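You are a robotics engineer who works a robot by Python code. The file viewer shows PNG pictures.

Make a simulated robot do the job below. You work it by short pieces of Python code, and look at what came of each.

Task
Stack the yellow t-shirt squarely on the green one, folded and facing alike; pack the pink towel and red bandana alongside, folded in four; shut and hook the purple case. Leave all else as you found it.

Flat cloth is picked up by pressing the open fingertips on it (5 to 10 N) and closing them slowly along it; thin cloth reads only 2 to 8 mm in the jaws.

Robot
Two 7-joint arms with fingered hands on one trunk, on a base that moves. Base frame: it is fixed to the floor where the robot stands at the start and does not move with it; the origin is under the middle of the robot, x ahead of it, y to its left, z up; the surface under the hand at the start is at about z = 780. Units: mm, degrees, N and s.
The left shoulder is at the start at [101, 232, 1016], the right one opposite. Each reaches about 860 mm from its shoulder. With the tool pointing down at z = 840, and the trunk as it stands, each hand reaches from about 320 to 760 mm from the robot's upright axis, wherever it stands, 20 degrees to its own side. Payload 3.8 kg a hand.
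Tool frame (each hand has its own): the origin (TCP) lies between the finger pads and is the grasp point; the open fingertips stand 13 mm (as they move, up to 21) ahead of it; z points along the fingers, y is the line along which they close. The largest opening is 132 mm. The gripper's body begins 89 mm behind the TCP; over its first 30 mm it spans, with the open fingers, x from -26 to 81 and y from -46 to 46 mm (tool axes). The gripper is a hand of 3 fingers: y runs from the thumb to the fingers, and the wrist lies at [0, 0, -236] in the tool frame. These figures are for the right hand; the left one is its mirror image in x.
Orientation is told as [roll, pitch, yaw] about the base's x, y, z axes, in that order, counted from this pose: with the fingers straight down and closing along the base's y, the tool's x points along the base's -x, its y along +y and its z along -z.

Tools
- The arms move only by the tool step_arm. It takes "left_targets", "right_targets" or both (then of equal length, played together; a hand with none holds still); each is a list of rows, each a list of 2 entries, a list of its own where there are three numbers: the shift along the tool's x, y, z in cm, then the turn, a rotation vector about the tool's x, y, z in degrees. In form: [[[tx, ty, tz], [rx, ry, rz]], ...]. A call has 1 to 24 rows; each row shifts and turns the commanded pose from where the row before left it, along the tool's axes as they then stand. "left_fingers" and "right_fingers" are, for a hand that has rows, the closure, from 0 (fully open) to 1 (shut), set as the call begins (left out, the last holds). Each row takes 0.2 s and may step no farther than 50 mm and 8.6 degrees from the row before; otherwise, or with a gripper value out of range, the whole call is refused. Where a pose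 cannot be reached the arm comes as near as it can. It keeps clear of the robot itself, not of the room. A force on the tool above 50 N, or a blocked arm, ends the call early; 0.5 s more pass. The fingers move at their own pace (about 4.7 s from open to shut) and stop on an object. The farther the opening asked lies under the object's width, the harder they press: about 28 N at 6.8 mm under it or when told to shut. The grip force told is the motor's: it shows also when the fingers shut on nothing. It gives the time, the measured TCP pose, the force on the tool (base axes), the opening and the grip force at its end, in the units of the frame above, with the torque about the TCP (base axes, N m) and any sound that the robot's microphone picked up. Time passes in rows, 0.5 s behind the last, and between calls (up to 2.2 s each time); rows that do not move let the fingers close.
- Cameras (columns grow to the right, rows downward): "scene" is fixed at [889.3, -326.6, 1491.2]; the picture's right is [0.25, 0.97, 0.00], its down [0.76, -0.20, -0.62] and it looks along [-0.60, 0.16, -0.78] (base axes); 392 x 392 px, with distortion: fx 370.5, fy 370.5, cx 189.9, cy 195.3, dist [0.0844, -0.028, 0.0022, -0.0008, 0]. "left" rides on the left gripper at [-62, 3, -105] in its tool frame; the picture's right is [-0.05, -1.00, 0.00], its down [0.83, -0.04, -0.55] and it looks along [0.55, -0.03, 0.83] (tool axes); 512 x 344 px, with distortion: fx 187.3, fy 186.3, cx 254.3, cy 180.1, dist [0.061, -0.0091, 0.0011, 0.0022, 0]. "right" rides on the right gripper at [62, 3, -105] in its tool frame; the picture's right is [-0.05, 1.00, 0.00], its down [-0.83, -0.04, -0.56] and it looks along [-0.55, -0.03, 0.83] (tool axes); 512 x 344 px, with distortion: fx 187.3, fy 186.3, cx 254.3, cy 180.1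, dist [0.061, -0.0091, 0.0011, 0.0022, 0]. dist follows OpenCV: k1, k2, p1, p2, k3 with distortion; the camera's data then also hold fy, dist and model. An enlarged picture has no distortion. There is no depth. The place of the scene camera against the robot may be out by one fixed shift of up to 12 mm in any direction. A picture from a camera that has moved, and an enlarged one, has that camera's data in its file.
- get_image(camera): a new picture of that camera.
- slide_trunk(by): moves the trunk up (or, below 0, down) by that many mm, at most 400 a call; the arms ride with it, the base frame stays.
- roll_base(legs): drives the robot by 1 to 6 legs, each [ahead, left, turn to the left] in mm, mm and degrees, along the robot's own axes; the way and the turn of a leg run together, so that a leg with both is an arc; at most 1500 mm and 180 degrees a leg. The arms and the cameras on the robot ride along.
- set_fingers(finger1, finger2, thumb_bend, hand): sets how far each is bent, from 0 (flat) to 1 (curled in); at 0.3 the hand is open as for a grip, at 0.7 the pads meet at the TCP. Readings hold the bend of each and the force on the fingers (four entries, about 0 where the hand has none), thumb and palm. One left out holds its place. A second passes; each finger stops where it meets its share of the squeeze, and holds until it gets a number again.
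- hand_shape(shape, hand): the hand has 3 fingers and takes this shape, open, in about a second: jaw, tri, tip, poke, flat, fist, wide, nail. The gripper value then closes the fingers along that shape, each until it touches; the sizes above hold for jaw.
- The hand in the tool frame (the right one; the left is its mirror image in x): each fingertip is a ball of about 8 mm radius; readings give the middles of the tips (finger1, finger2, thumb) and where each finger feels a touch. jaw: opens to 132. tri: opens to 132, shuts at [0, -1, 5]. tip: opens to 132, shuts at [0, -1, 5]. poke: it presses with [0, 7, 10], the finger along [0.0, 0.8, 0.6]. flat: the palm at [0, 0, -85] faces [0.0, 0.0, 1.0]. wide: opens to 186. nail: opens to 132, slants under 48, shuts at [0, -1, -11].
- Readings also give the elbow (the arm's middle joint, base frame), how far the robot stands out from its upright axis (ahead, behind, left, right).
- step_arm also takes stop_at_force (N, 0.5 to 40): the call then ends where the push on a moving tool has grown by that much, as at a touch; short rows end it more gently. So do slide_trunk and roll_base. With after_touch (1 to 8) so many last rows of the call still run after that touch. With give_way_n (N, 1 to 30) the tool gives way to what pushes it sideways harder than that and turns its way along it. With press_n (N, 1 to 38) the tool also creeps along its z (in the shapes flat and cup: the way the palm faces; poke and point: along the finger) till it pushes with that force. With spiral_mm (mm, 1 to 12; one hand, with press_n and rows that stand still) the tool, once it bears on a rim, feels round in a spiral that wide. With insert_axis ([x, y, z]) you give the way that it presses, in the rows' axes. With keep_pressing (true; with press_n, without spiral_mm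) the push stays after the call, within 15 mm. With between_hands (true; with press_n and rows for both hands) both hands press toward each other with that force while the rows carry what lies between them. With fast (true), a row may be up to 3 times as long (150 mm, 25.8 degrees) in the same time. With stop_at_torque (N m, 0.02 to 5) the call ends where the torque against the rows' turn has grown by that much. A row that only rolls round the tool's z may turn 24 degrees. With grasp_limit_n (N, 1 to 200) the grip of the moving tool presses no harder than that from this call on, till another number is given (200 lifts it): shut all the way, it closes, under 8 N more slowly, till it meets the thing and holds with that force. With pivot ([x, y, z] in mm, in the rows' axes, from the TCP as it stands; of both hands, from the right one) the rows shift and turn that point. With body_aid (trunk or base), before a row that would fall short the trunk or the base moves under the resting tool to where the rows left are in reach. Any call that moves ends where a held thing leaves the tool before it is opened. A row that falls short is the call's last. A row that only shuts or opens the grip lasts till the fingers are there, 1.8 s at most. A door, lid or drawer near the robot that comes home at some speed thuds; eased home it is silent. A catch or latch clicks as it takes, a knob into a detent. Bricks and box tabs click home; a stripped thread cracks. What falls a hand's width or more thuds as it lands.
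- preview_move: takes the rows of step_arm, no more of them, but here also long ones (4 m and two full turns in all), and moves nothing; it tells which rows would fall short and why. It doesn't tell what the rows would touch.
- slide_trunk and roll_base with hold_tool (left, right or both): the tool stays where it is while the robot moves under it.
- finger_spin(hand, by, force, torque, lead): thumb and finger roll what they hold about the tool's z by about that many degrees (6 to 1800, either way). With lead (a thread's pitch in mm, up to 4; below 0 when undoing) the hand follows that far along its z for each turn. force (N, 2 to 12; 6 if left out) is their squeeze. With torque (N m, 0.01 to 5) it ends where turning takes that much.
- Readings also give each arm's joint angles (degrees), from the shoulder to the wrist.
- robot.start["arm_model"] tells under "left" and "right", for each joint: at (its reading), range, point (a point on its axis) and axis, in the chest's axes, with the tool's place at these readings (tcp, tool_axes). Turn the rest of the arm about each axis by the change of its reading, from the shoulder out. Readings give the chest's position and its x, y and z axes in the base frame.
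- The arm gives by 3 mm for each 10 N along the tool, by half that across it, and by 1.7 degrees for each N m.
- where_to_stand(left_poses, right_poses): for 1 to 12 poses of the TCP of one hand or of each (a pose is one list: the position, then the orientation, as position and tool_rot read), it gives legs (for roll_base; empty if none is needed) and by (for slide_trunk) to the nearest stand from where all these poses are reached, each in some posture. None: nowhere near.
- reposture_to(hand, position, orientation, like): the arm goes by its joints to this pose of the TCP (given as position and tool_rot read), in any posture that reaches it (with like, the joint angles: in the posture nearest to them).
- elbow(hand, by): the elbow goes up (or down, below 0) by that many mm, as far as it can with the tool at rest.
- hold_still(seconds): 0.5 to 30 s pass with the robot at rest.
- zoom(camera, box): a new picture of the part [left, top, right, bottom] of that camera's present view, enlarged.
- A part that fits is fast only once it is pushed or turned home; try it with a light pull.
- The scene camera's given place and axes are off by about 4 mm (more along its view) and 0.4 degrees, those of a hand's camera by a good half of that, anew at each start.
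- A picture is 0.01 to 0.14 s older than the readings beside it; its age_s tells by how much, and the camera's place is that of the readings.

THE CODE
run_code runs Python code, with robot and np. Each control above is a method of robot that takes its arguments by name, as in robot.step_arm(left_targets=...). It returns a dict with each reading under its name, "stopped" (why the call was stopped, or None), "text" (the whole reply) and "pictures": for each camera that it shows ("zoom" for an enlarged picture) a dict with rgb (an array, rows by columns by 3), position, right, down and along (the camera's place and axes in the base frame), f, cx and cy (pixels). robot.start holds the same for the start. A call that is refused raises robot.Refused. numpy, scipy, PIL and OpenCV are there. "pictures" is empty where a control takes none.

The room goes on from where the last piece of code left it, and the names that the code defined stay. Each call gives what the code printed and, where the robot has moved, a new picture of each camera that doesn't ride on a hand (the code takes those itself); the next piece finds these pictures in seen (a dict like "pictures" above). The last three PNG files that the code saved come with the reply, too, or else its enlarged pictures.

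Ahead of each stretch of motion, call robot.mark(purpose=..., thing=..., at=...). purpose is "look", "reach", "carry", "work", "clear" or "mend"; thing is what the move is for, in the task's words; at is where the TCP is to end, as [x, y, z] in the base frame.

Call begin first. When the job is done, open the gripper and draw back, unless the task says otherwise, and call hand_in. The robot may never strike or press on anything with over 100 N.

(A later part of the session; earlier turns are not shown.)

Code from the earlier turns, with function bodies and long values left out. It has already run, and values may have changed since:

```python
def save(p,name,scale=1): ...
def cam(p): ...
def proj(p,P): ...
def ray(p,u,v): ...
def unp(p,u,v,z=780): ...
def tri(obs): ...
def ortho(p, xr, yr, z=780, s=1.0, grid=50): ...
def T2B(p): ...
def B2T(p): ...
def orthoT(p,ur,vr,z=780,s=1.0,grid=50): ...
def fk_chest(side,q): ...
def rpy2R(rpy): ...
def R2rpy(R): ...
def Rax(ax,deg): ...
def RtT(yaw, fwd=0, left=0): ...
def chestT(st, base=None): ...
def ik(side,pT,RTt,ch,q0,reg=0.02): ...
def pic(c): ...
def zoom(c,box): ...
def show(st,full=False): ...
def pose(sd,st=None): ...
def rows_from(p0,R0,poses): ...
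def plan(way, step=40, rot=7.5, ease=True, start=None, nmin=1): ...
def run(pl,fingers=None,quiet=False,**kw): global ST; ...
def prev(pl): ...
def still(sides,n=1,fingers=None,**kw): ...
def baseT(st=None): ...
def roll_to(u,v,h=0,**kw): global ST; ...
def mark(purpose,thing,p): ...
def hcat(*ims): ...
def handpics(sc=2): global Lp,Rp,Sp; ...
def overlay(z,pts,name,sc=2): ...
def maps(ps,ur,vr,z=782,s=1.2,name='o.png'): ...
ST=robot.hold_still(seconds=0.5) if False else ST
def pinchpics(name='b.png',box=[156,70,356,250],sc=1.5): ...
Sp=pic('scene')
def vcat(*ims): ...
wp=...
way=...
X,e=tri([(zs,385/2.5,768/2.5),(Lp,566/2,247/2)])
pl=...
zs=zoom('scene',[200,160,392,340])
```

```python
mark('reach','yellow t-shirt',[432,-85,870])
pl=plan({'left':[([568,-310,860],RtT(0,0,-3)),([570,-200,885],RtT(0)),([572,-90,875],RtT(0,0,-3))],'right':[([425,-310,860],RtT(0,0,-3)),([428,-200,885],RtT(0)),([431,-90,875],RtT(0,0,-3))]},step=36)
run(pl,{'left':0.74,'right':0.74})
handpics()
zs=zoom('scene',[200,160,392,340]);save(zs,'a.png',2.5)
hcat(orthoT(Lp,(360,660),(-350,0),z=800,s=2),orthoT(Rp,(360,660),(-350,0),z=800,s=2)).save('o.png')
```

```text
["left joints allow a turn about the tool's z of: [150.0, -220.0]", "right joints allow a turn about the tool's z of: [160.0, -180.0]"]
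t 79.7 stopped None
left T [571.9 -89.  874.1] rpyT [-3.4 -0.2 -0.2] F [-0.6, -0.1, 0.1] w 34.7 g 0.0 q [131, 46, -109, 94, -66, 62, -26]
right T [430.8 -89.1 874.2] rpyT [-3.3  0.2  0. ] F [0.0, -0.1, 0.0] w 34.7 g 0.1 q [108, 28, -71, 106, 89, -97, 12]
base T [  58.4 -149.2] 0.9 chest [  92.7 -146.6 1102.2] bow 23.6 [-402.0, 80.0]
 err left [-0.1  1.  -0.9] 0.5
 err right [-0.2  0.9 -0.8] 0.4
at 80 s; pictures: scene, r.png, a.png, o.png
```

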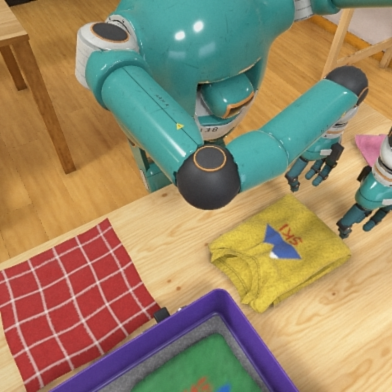

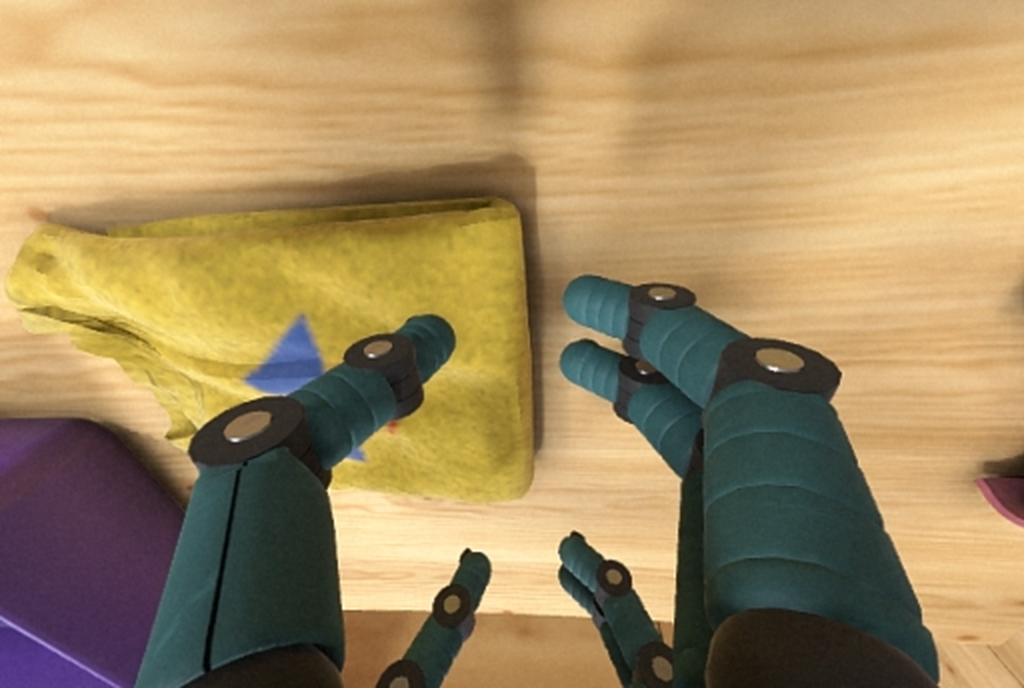

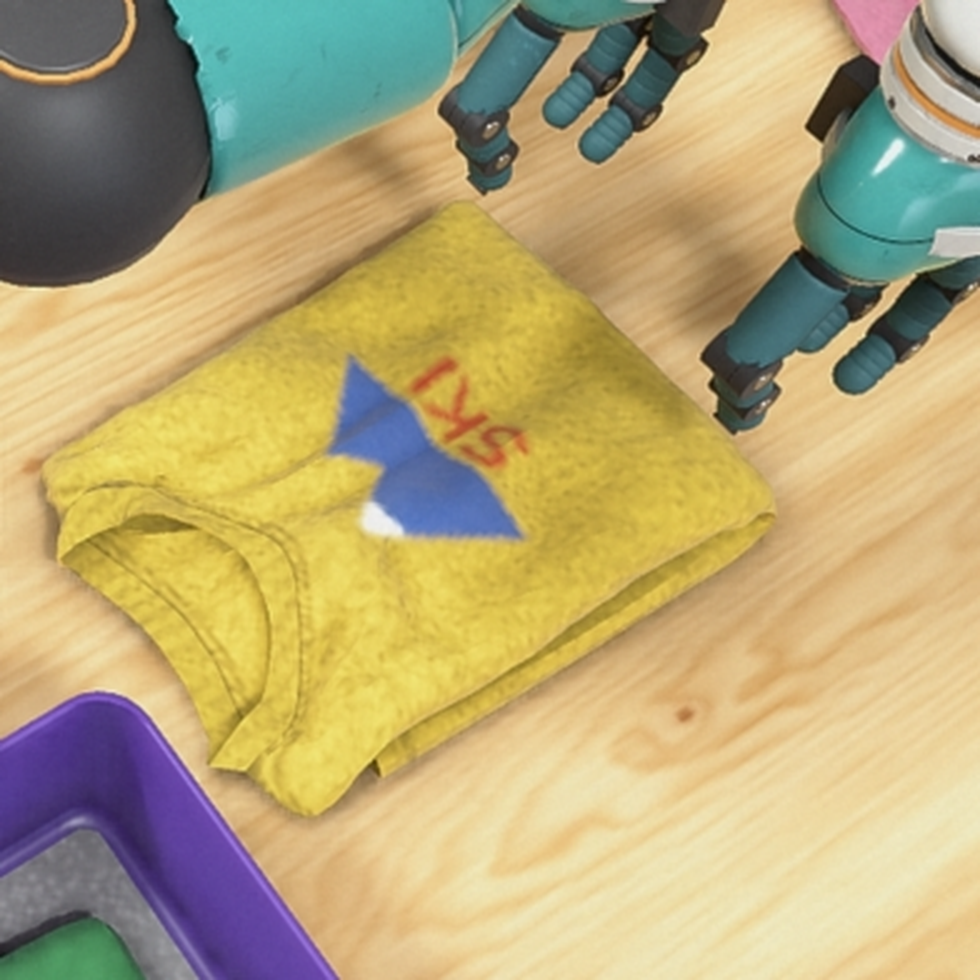

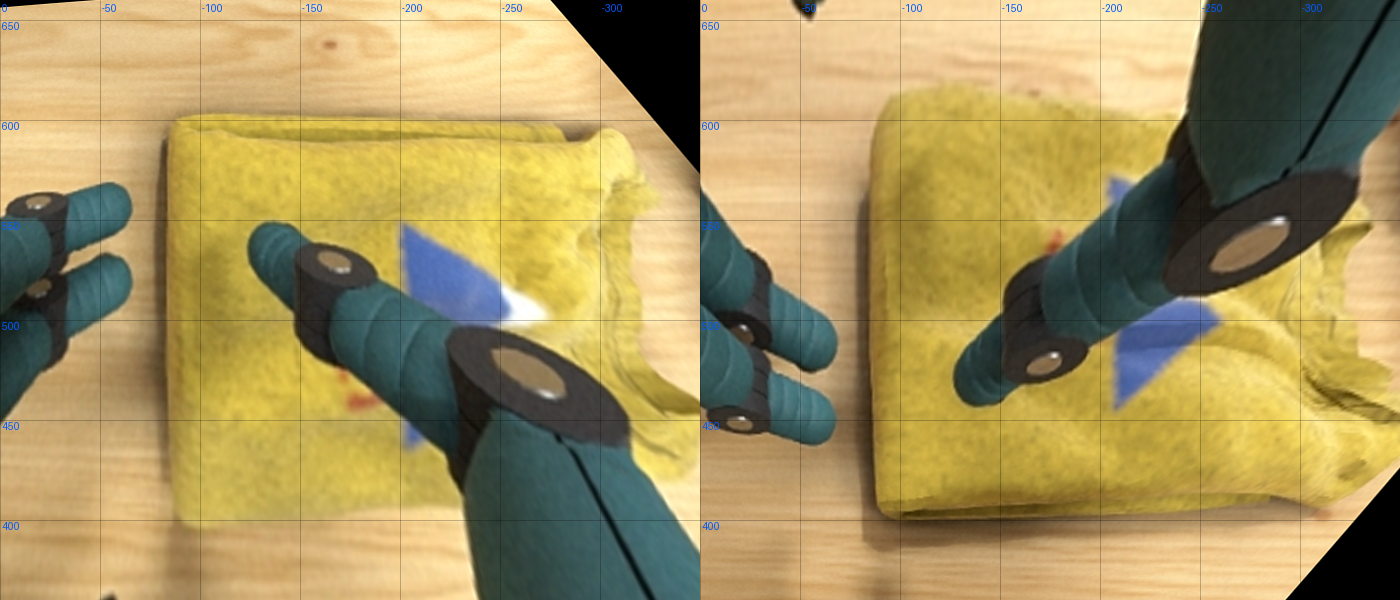

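```python
mark('reach','yellow t-shirt',[430,-92,801])
pl=plan({'left':[([573,-91,815],RtT(0,0,-5))],'right':[([430,-93,815],RtT(0,0,-5))]},step=20)
run(pl,quiet=True)
still(['left','right'],n=6,press_n=8)
pinchpics('a.png')
still(['left','right'],n=7,fingers={'left':1,'right':1},press_n=8)
pinchpics('b.png')
print(ST['left_fingertips'],ST['right_fingertips'])
```

```text
["left joints allow a turn about the tool's z of: [150.0, -220.0]", "right joints allow a turn about the tool's z of: [160.0, -180.0]"]
["left joints allow a turn about the tool's z of: [150.0, -220.0]", "right joints allow a turn about the tool's z of: [160.0, -180.0]"]
t 82.7 stopped None
left T [573.  -93.3 801.1] rpyT [-5.1  0.1  0.2] F [-1.1, -0.2, 4.6] w 34.7 g 0.0 q [124, 43, -110, 92, -72, 55, -25]
right T [430.4 -94.3 801.5] rpyT [-4.9 -0.4 -0.1] F [-0.1, 0.0, 5.5] w 35.3 g 0.0 q [103, 26, -78, 105, 81, -92, 12]
base T [  58.4 -149.2] 1.0 chest [  92.  -146.5 1102.2] bow 23.6 [-402.0, 80.0]
 err left [ -0.2  -1.5 -13.3] 0.7
 err right [  0.2  -0.5 -13.2] 0.2
["left joints allow a turn about the tool's z of: [150.0, -220.0]", "right joints allow a turn about the tool's z of: [160.0, -180.0]"]
t 86.2 stopped None
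left T [573.4 -93.8 799.7] rpyT [-5.1  0.   0.2] F [-1.2, 0.7, 7.8] w 10.9 g 28.3 q [123, 42, -110, 92, -72, 55, -25]
right T [430.7 -94.9 801.5] rpyT [-4.9 -0.5 -0.1] F [0.9, -0.8, 7.7] w 8.1 g 27.8 q [103, 26, -78, 105, 81, -92, 12]
base T [  58.4 -149.2] 1.0 chest [  91.9 -146.4 1102.3] bow 23.6 [-402.0, 80.0]
 err left [ 0.5 -0.5 -1.4] 0.1
 err right [ 0.2 -0.6  0. ] 0.1
[[-11.8, 0.9, 4.1], [11.8, 0.7, 3.9], [0.6, -19.7, 1.7]] [[12.2, 0.3, 5.3], [-12.1, 1.2, 3.9], [0.2, -20.7, 2.6]]
at 86 s; pictures: scene, a.png, b.png
```

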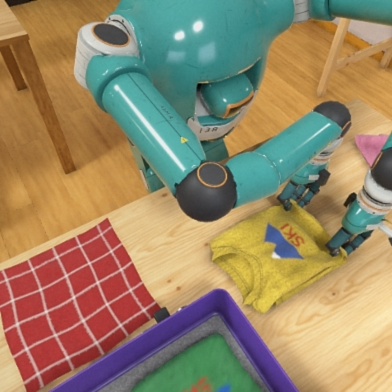

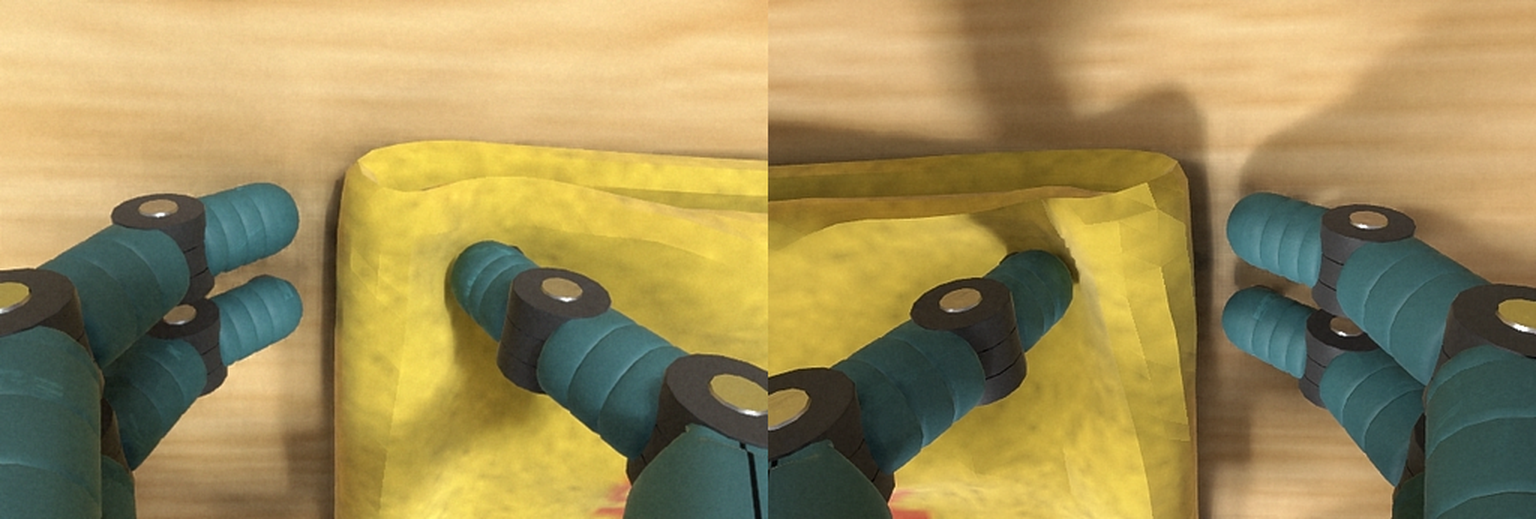

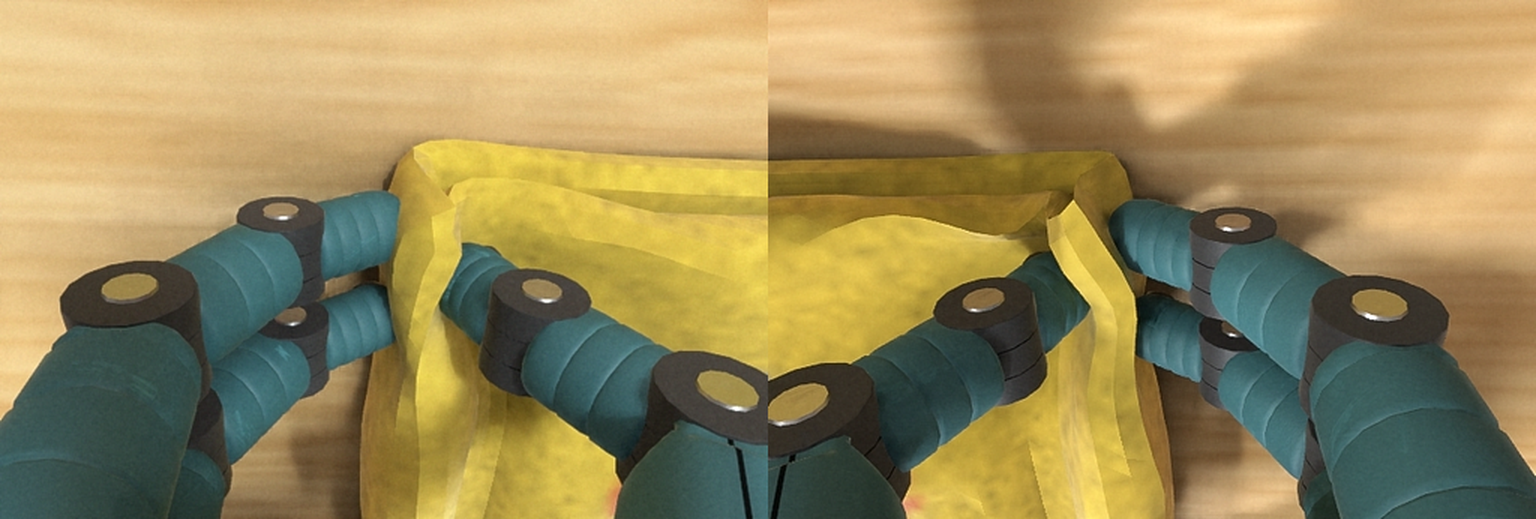

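```python
def pair(c,ang,half=71.5,fwd=0,side=0):
    # two hands about centre c; ang=0: left is far(+u), ang=90: left is at +v
    d=Rax('z',ang)@np.array([half,0,0]);R=Rax('v',-fwd)@Rax('z',ang)@RtT(0,0,side)
    return (np.array(c,float)+d,R),(np.array(c,float)-d,R)
def pairway(lst):
    w={'left':[],'right':[]}
    for a in lst:
        l,r=pair(*a);w['left'].append(l);w['right'].append(r)
    return w
pl=plan(pairway([([502,-100,850],0,71.5,0,-5),([502,-135,950],0,71.5,0,-3),([505,-150,1060],0,71.5,0,0),([520,-150,1095],15,71.5,3,0),([550,-149,1125],40,71.5,10,0),([580,-149,1150],65,71.5,18,0),([600,-149,1170],90,71.5,25,0)]),step=25,rot=6)
prev(pl)
```

```text
28 rows: every row is in reach
left fingertips at the last pose, as now bent (base frame): [[595.0, 112.0, 1162.0], [602.0, 89.0, 1162.0], [616.0, 106.0, 1172.0]]
right fingertips at the last pose, as now bent (base frame): [[645.0, -46.0, 1161.0], [637.0, -23.0, 1162.0], [659.0, -29.0, 1172.0]]
at 89 s; pictures: scene
```

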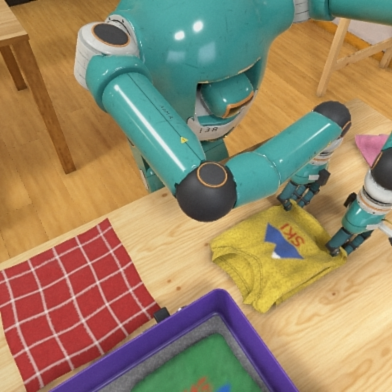

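```python
mark('carry','yellow t-shirt',[600,-575,815])
run(pl)
handpics();save(Sp,'s.png',2.5)
```

```text
["left joints allow a turn about the tool's z of: [160.0, -210.0]", "right joints allow a turn about the tool's z of: [200.0, -160.0]"]
["left joints allow a turn about the tool's z of: [240.0, -110.0]", "right joints allow a turn about the tool's z of: [280.0, -60.0]"]
t 95.1 stopped None
left T [ 600.6  -78.9 1165.6] rpyT [-24.8  -0.1  89.9] F [0.9, -1.1, 0.2] w 8.7 g 28.3 q [154, 54, -96, 90, -71, 84, 65]
right T [ 601.7 -220.8 1166.1] rpyT [-24.8   0.1  90.3] F [-0.8, 1.5, -0.2] w 7.3 g 28.3 q [134, 55, -66, 92, 93, -102, -111]
base T [  58.4 -149.2] 0.9 chest [  92.3 -146.3 1102.7] bow 23.6 [-402.0, 80.0]
 err left [ 0.6 -1.4 -4.4] 0.2
 err right [ 1.7 -0.3 -3.9] 0.4
at 95 s; pictures: scene, l.png, r.png, s.png
```

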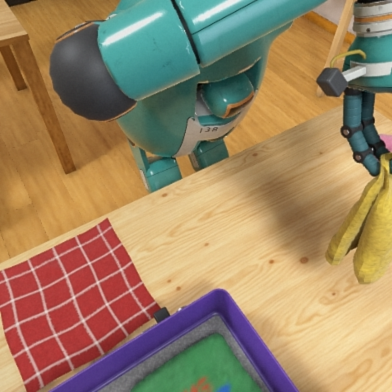

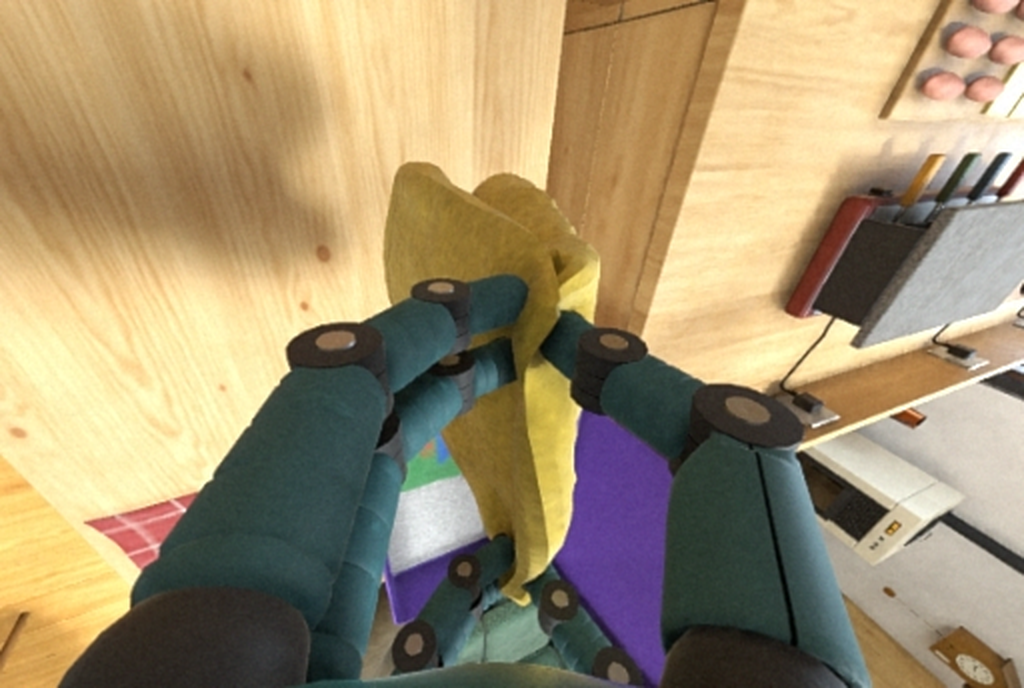

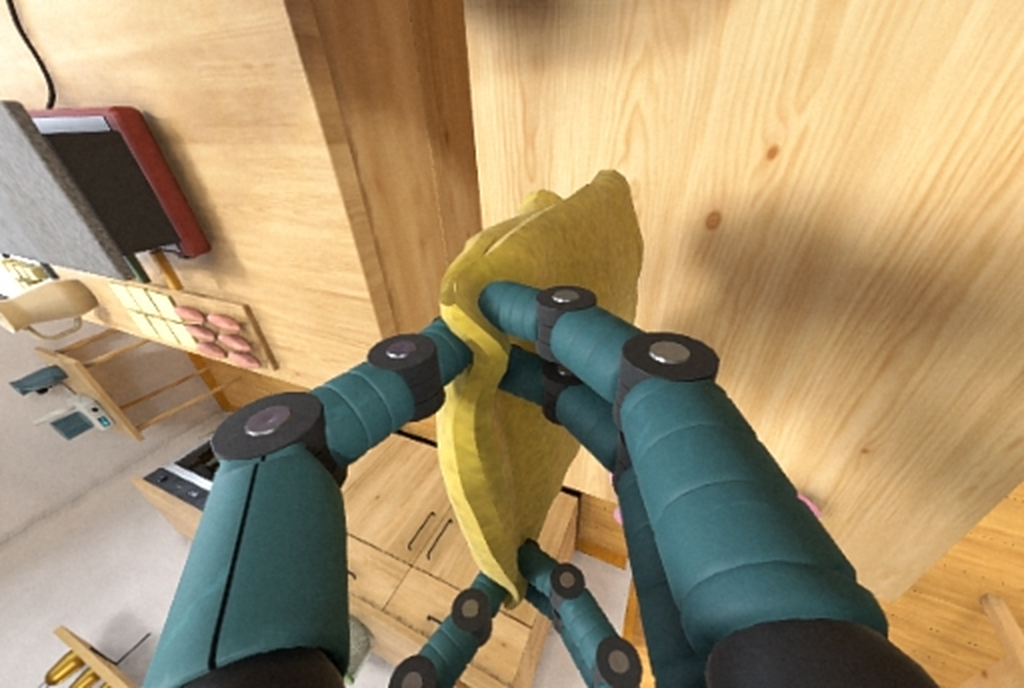

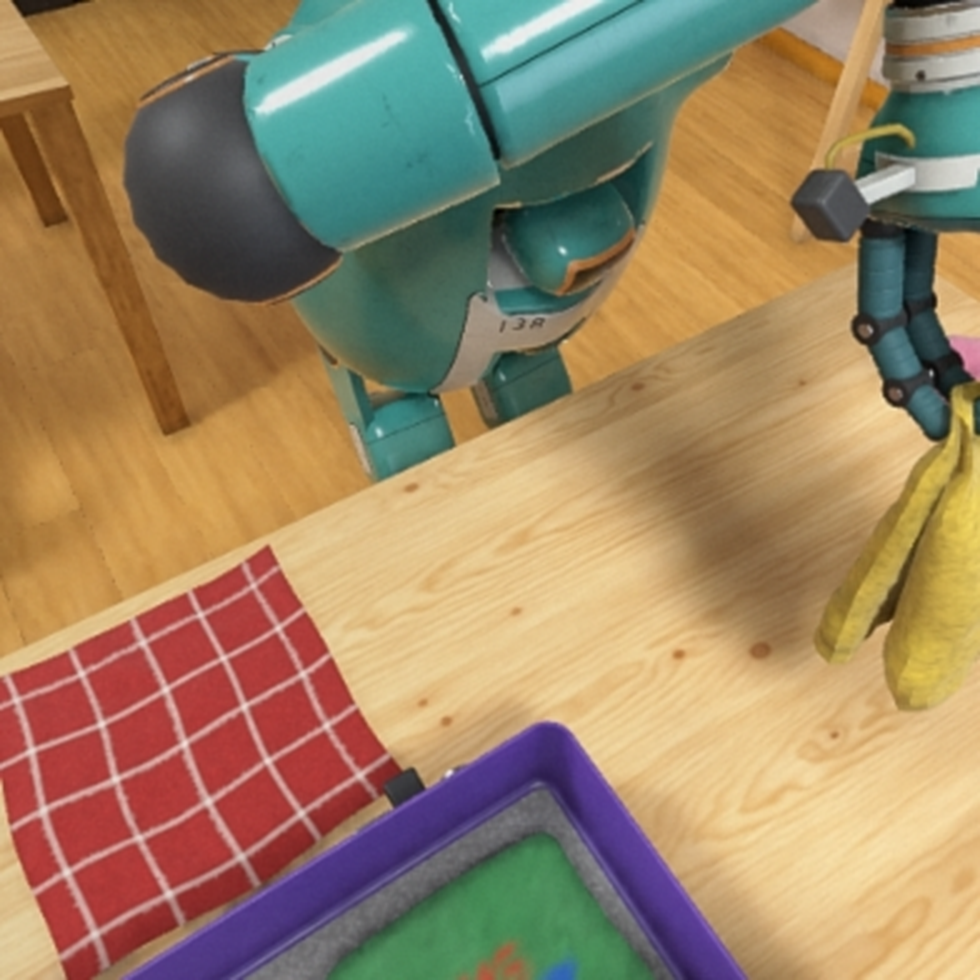

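```python
X,e=tri([(Sp,832/2.5,662/2.5),(Rp,610/2,172/2)]);print(B2T(X).round(),e)
X,e=tri([(Sp,915/2.5,708/2.5),(Rp,542/2,190/2)]);print(B2T(X).round(),e)
save(zoom('scene',[300,150,392,300]),'a.png',2.5)
```

```text
[ 624. -236.  958.] [7.8884519993507904, 7.888451999350991]
[ 673. -224.  966.] [9.001994938644227, 9.00199493864423]
at 97 s; pictures: a.png
```

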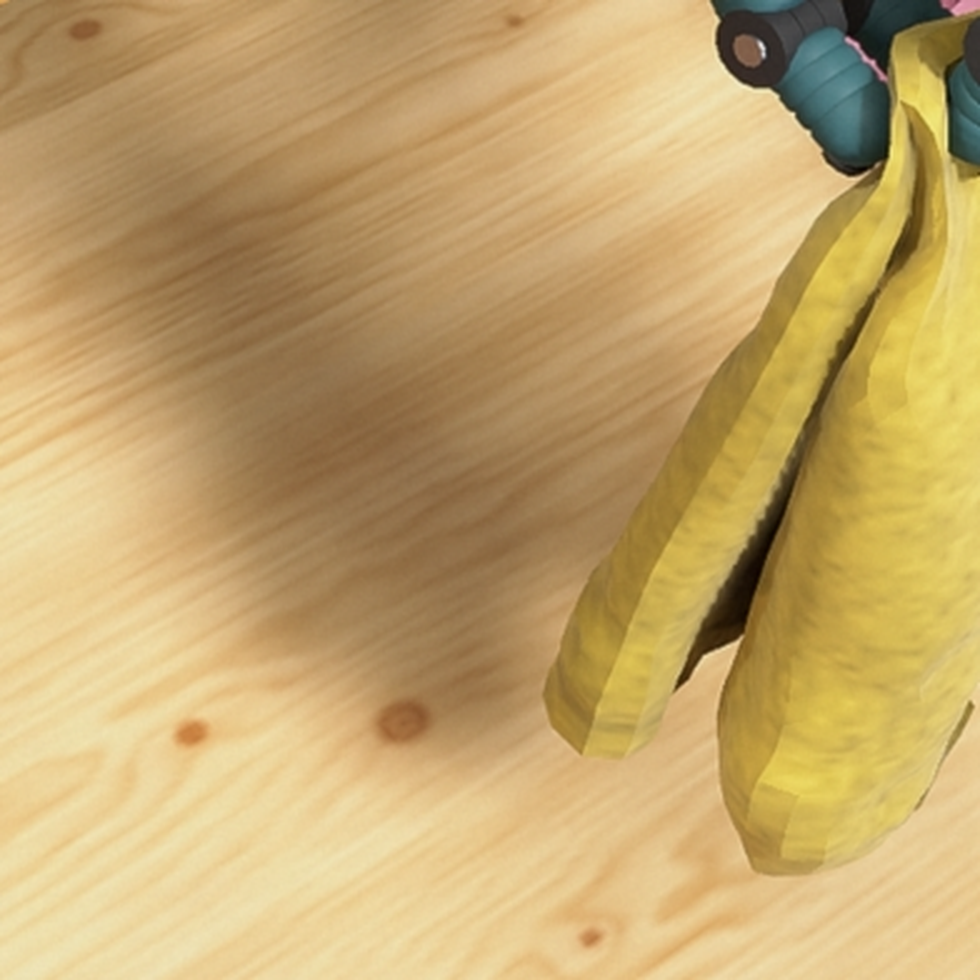

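```python
roll_to(58,-503,0)
handpics();save(Sp,'s.png',2.5)
```

```text
t 103.2 stopped None
left T [ 601.1 -444.2 1165.4] rpyT [-24.7  -0.2  88.4] F [1.1, -1.8, 0.3] w 8.7 g 28.1 q [154, 54, -96, 90, -71, 84, 65]
right T [ 598.5 -585.3 1166.2] rpyT [-24.8   0.   88.8] F [-0.5, 1.4, -0.1] w 7.3 g 28.2 q [134, 55, -66, 92, 93, -102, -111]
base T [  55.9 -495.9] -0.5 chest [  91.4 -498.5 1103.1] bow 23.6 [-402.0, 80.0]
at 103 s; pictures: scene, l.png, r.png, s.png
```

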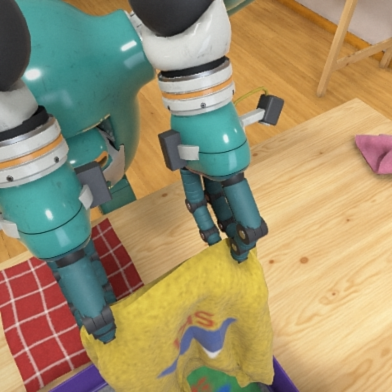

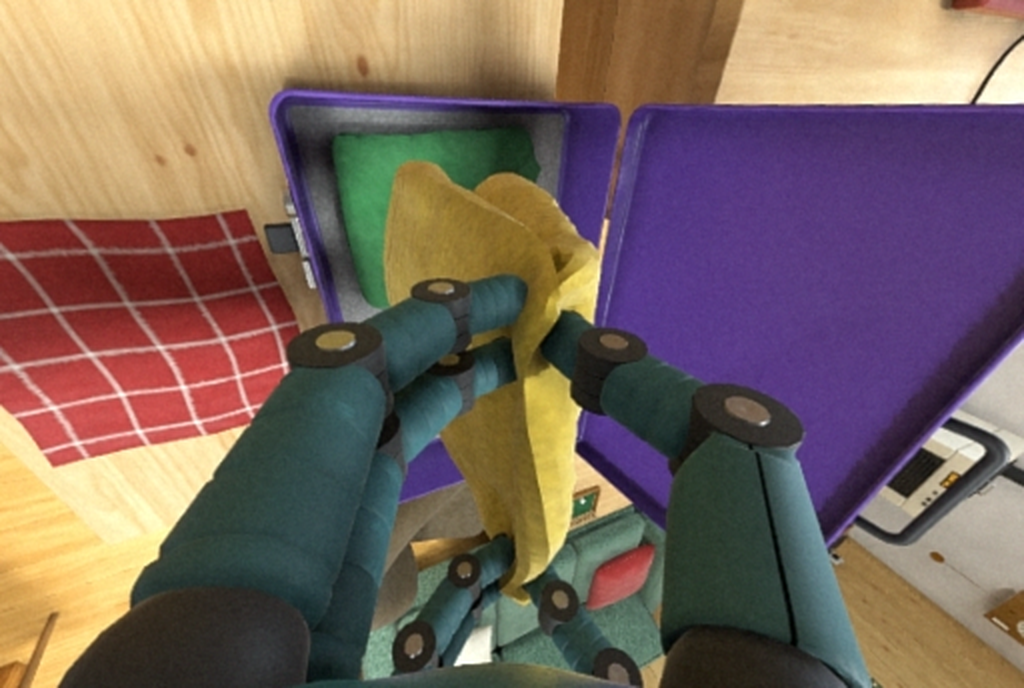

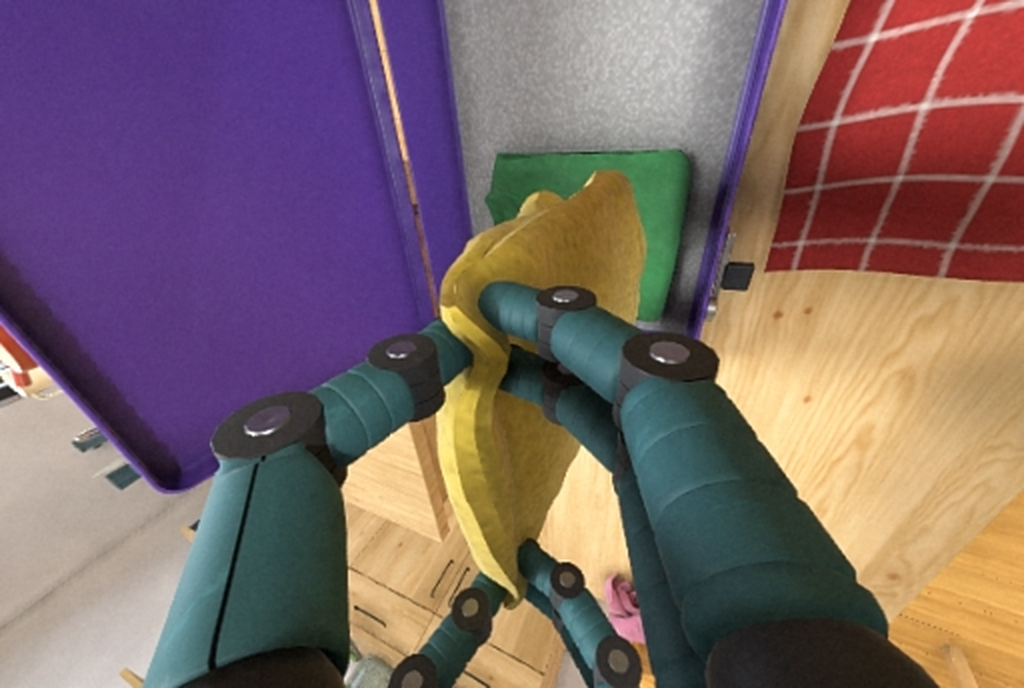

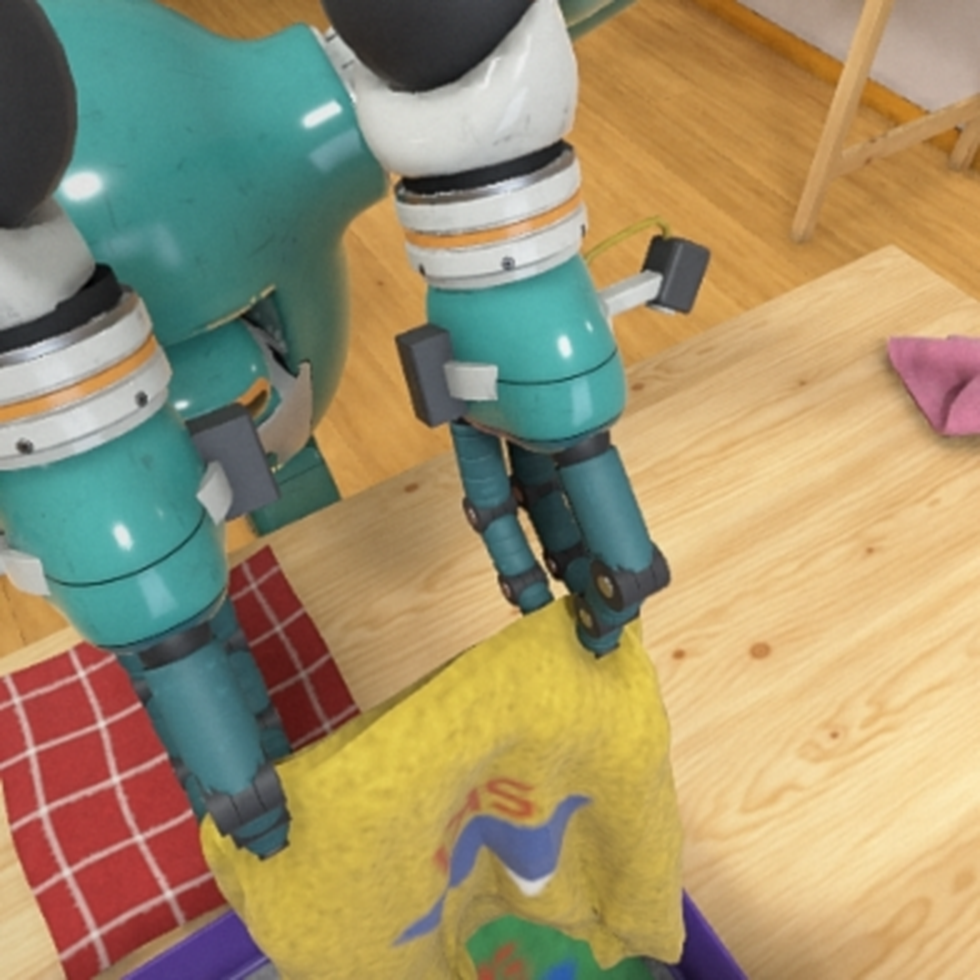

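```python
zL4=zoom('left',[120,30,330,200]);zR4=zoom('right',[200,30,400,200])
lidL=zoom('left',[380,170,512,300]);lidR=zoom('right',[0,130,150,280]);L4=Lp;R4=Rp
hcat(orthoT(zL4,(500,900),(-660,-350),z=800,s=2),orthoT(zR4,(500,900),(-660,-350),z=800,s=2)).save('o.png')
save(lidL,'a.png',2);save(lidR,'b.png',2)
```

```text
at 106 s; pictures: o.png, a.png, b.png
```

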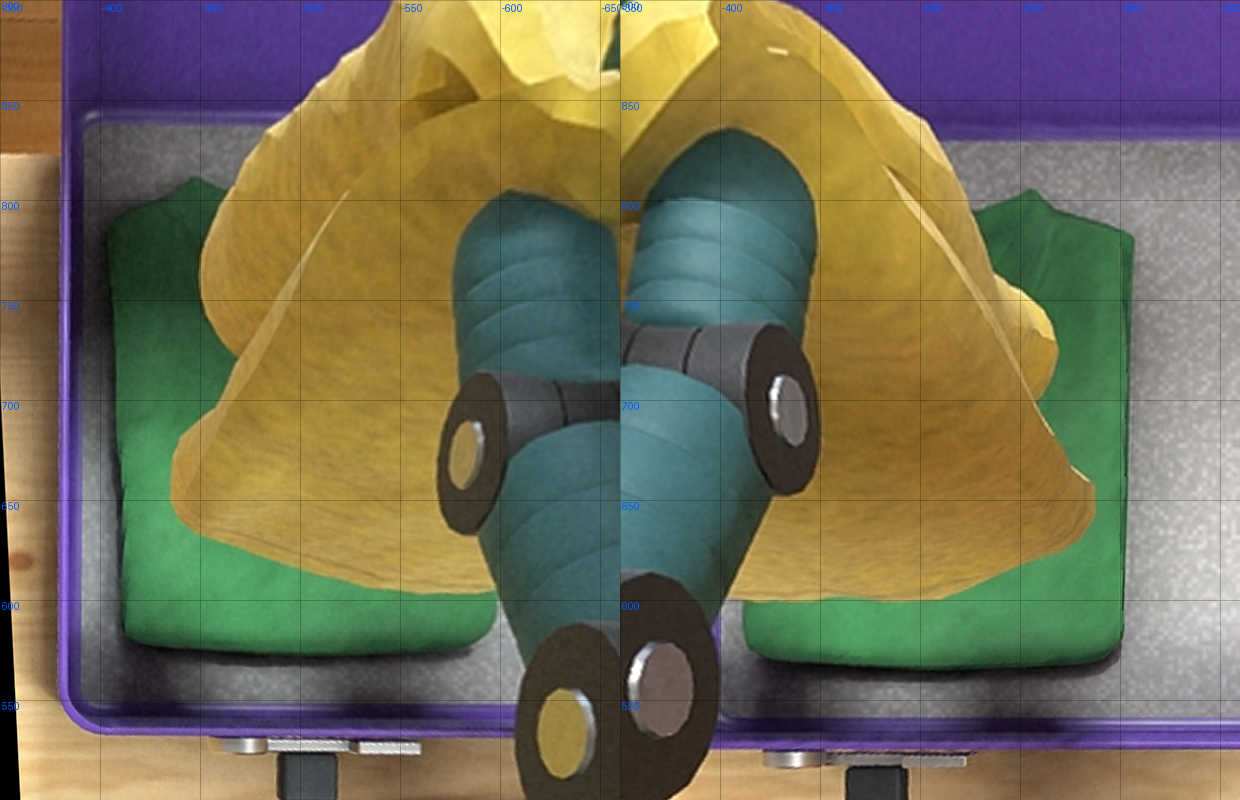

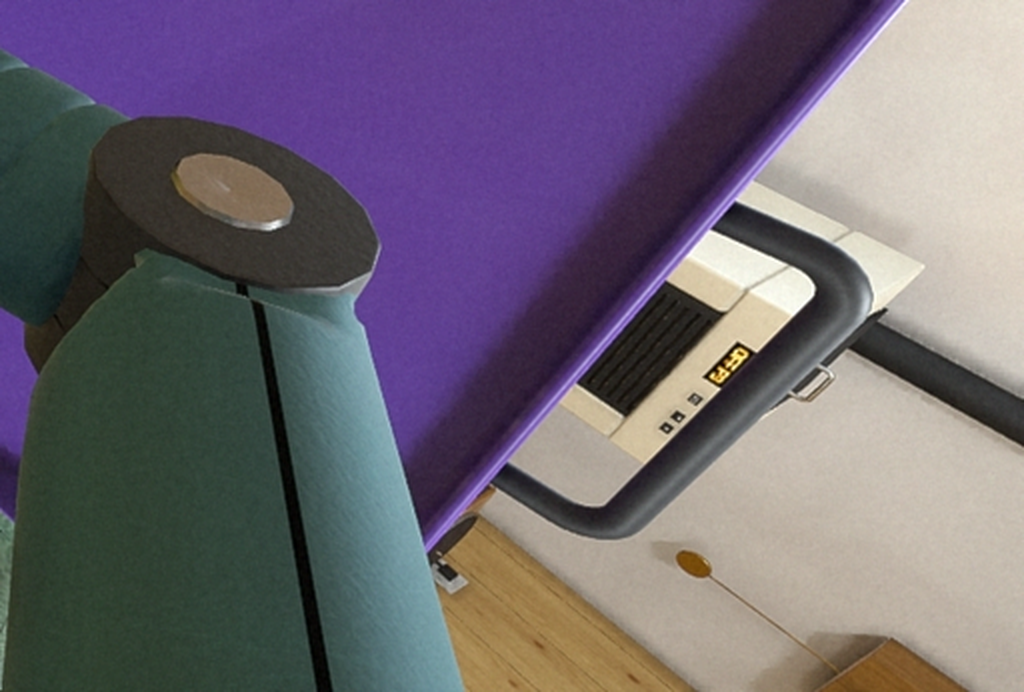

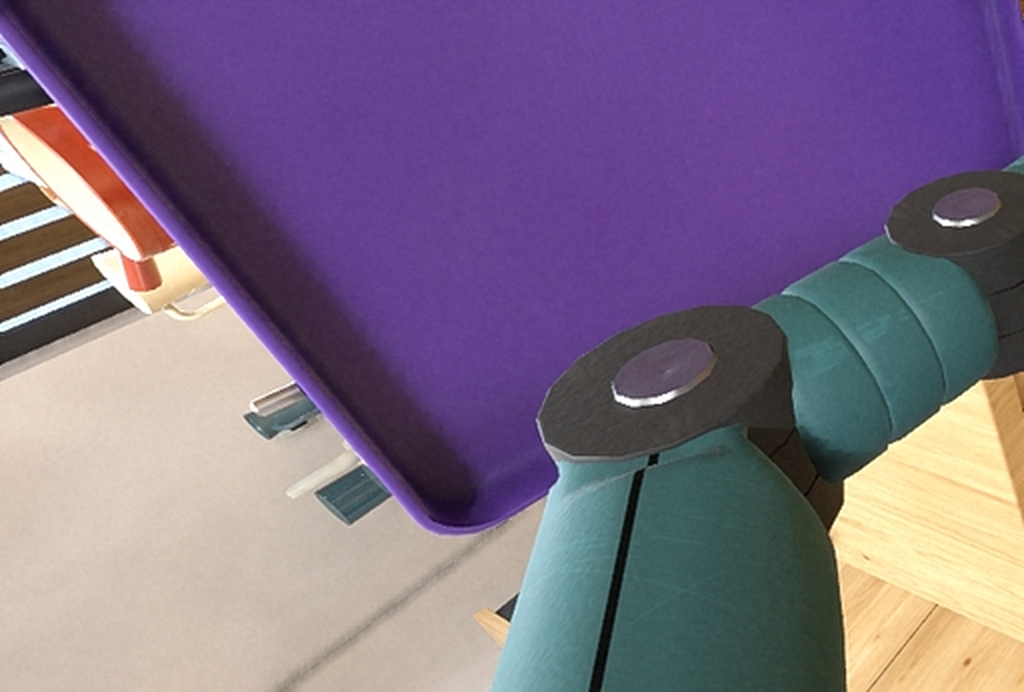

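```python
def tool_pt(p,sd,u,v,x,st=None):
    c,r=ray(p,u,v);P,R=pose(sd,st);c=R.T@(B2T(c)-P);r=R.T@B2T(r);t=(x-c[0])/r[0];return c+t*r
for n,px,x in (('f mid',(668,352),22),('f mid outer',(716,357),22),('f dist',(565,297),20),('f dist outer',(596,299),20),('th mid',(265,422),10),('th mid outer',(212,445),10),('th dist',(400,350),8),('tip',(510,307),12),('f prox outer',(880,610),12)):
    print(n,tool_pt(Rp,'right',px[0]/2,px[1]/2,x).round(1))
print('front wall inner',B2T(unp(Lp,290/2,110/2,880)).round(),B2T(unp(Lp,335/2,300/2,880)).round(),B2T(unp(Rp,770/2,0,880)).round(),B2T(unp(Rp,690/2,330/2,880)).round())
print('outer',B2T(unp(Lp,272/2,115/2,880)).round(),B2T(unp(Rp,785/2,0,880)).round(),'left wall',B2T(unp(Lp,400/2,95/2,880)).round(),B2T(unp(Lp,400/2,103/2,880)).round())
```

```text
f mid [ 22.   30.3 -45.7]
f mid outer [ 22.   37.6 -48. ]
f dist [ 20.   15.6 -14.9]
f dist outer [ 20.   23.  -17.1]
th mid [ 10.  -48.6 -46.8]
th mid outer [ 10.  -55.2 -52.5]
th dist [  8.  -29.  -17.7]
tip [12.   1.1 -2.4]
f prox outer [ 12.   40.7 -83.1]
front wall inner [ 552. -391.  880.] [ 547. -544.  880.] [ 539. -688.  880.] [ 539. -448.  880.]
outer [ 539. -395.  880.] [ 531. -686.  880.] left wall [ 634. -379.  880.] [ 633. -384.  880.]
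at 106 s; pictures: none, as the robot has not moved
```

```python
def casepair(pu,pz,f,vc=-505.5):
    R=RtT(90,f);off=R@np.array([0,-10,4.])
    return (np.array([pu+2,vc+71.5,pz])-off,R),(np.array([pu-2,vc-71.5,pz])-off,R)
def cw(lst):
    w={'left':[],'right':[]}
    for a in lst:
        l,r=casepair(*a);w['left'].append(l);w['right'].append(r)
    return w
pl1=plan(cw([(720,1145,27),(795,1095,30),(820,1042,30)]),step=22)
pl2=plan(cw([(815,1012,30),(775,998,25),(720,972,15),(660,925,0),(614,868,-14),(589,826,-20)]),step=18,rot=5,start={sd:pl1[sd][-1] for sd in pl1})
prev({sd:pl1[sd]+pl2[sd] for sd in pl1})
run(pl1)
handpics();save(Sp,'s.png',2.5)
```

```text
33 rows: every row is in reach
left fingertips at the last pose, as now bent (base frame): [[678.0, -233.0, 830.0], [686.0, -255.0, 829.0], [700.0, -239.0, 825.0]]
right fingertips at the last pose, as now bent (base frame): [[725.0, -393.0, 829.0], [718.0, -371.0, 830.0], [738.0, -377.0, 824.0]]
["left joints allow a turn about the tool's z of: [210.0, -130.0]", "right joints allow a turn about the tool's z of: [320.0, -30.0]"]
t 111.0 stopped None
left T [ 811.  -433.1 1040.1] rpyT [-29.9  -0.2  89.8] F [1.1, -2.3, 0.8] w 8.7 g 28.5 q [132, 34, -98, 46, -82, 68, 42]
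right T [ 807.2 -575.1 1040. ] rpyT [-29.7   0.1  89.9] F [-0.8, 2.5, -0.2] w 7.3 g 27.7 q [123, 34, -73, 48, 76, -79, -138]
base T [  55.9 -495.5] -0.5 chest [  91.6 -497.  1102.8] bow 23.6 [-402.0, 80.0]
 err left [-0.3  0.9 -0.4] 0.3
 err right [-0.1  1.9 -0.5] 0.3
at 111 s; pictures: scene, l.png, r.png, s.png
```

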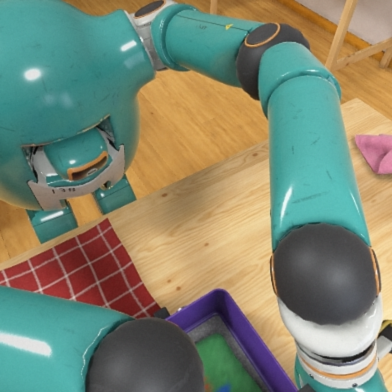

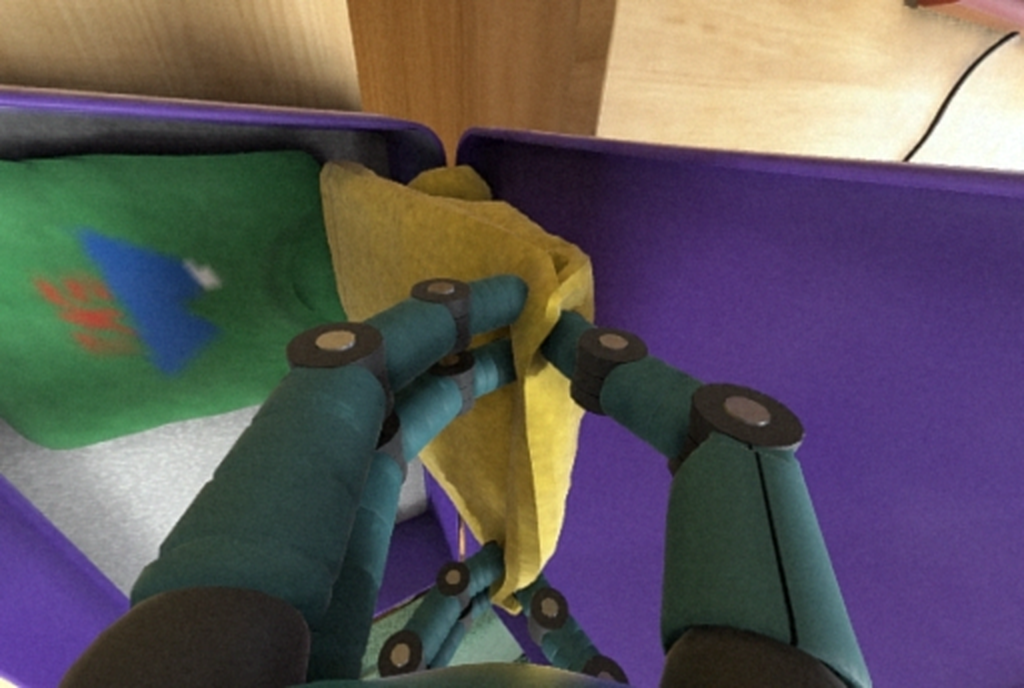

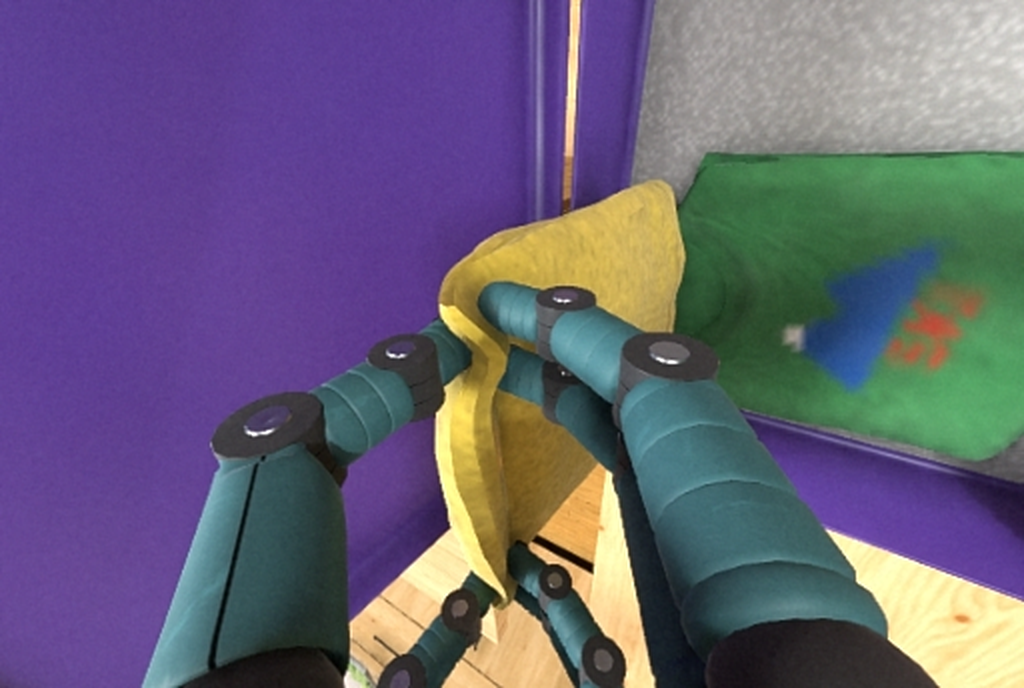

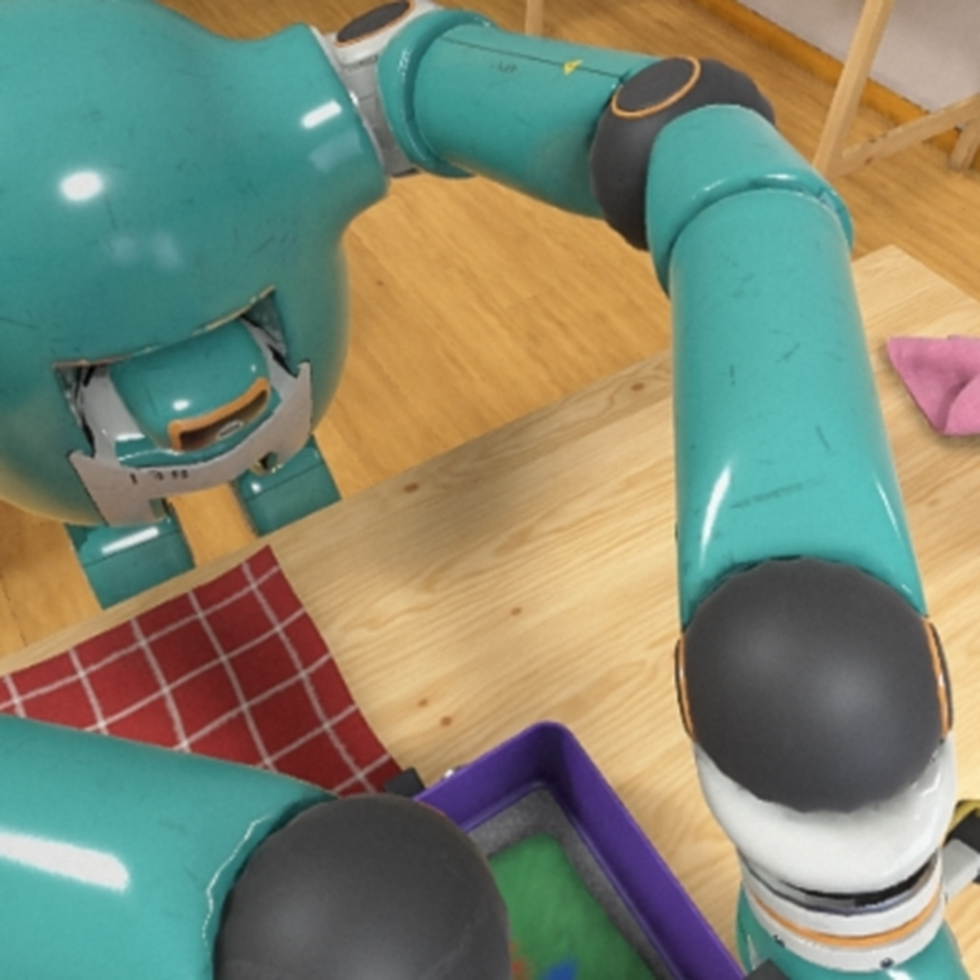

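```python
for z in (820,835,850,880):
    print(z,'hemL',B2T(unp(Lp,335/2,165/2,z)).round(),'colL',B2T(unp(Lp,462/2,168/2,z)).round(),'hemR',B2T(unp(Rp,660/2,182/2,z)).round(),'hem mid',B2T(unp(Lp,340/2,300/2,z)).round(),B2T(unp(Rp,678/2,300/2,z)).round())
print('rim back',B2T(unp(Lp,445/2,165/2,880)).round(),B2T(unp(Rp,572/2,150/2,880)).round())
save(zoom('left',[140,40,290,140]),'a.png',2)
```

```text
820 hemL [ 799. -410.  820.] colL [ 893. -413.  820.] hemR [ 809. -588.  820.] hem mid [ 783. -507.  820.] [ 780. -502.  820.]
835 hemL [ 797. -408.  835.] colL [ 886. -411.  835.] hemR [ 806. -591.  835.] hem mid [ 782. -500.  835.] [ 779. -509.  835.]
850 hemL [ 795. -407.  850.] colL [ 879. -409.  850.] hemR [ 803. -593.  850.] hem mid [ 781. -494.  850.] [ 778. -515.  850.]
880 hemL [ 791. -403.  880.] colL [ 866. -405.  880.] hemR [ 798. -598.  880.] hem mid [ 778. -480.  880.] [ 775. -528.  880.]
rim back [ 855. -403.  880.] [ 852. -615.  880.]
at 113 s; pictures: a.png
```

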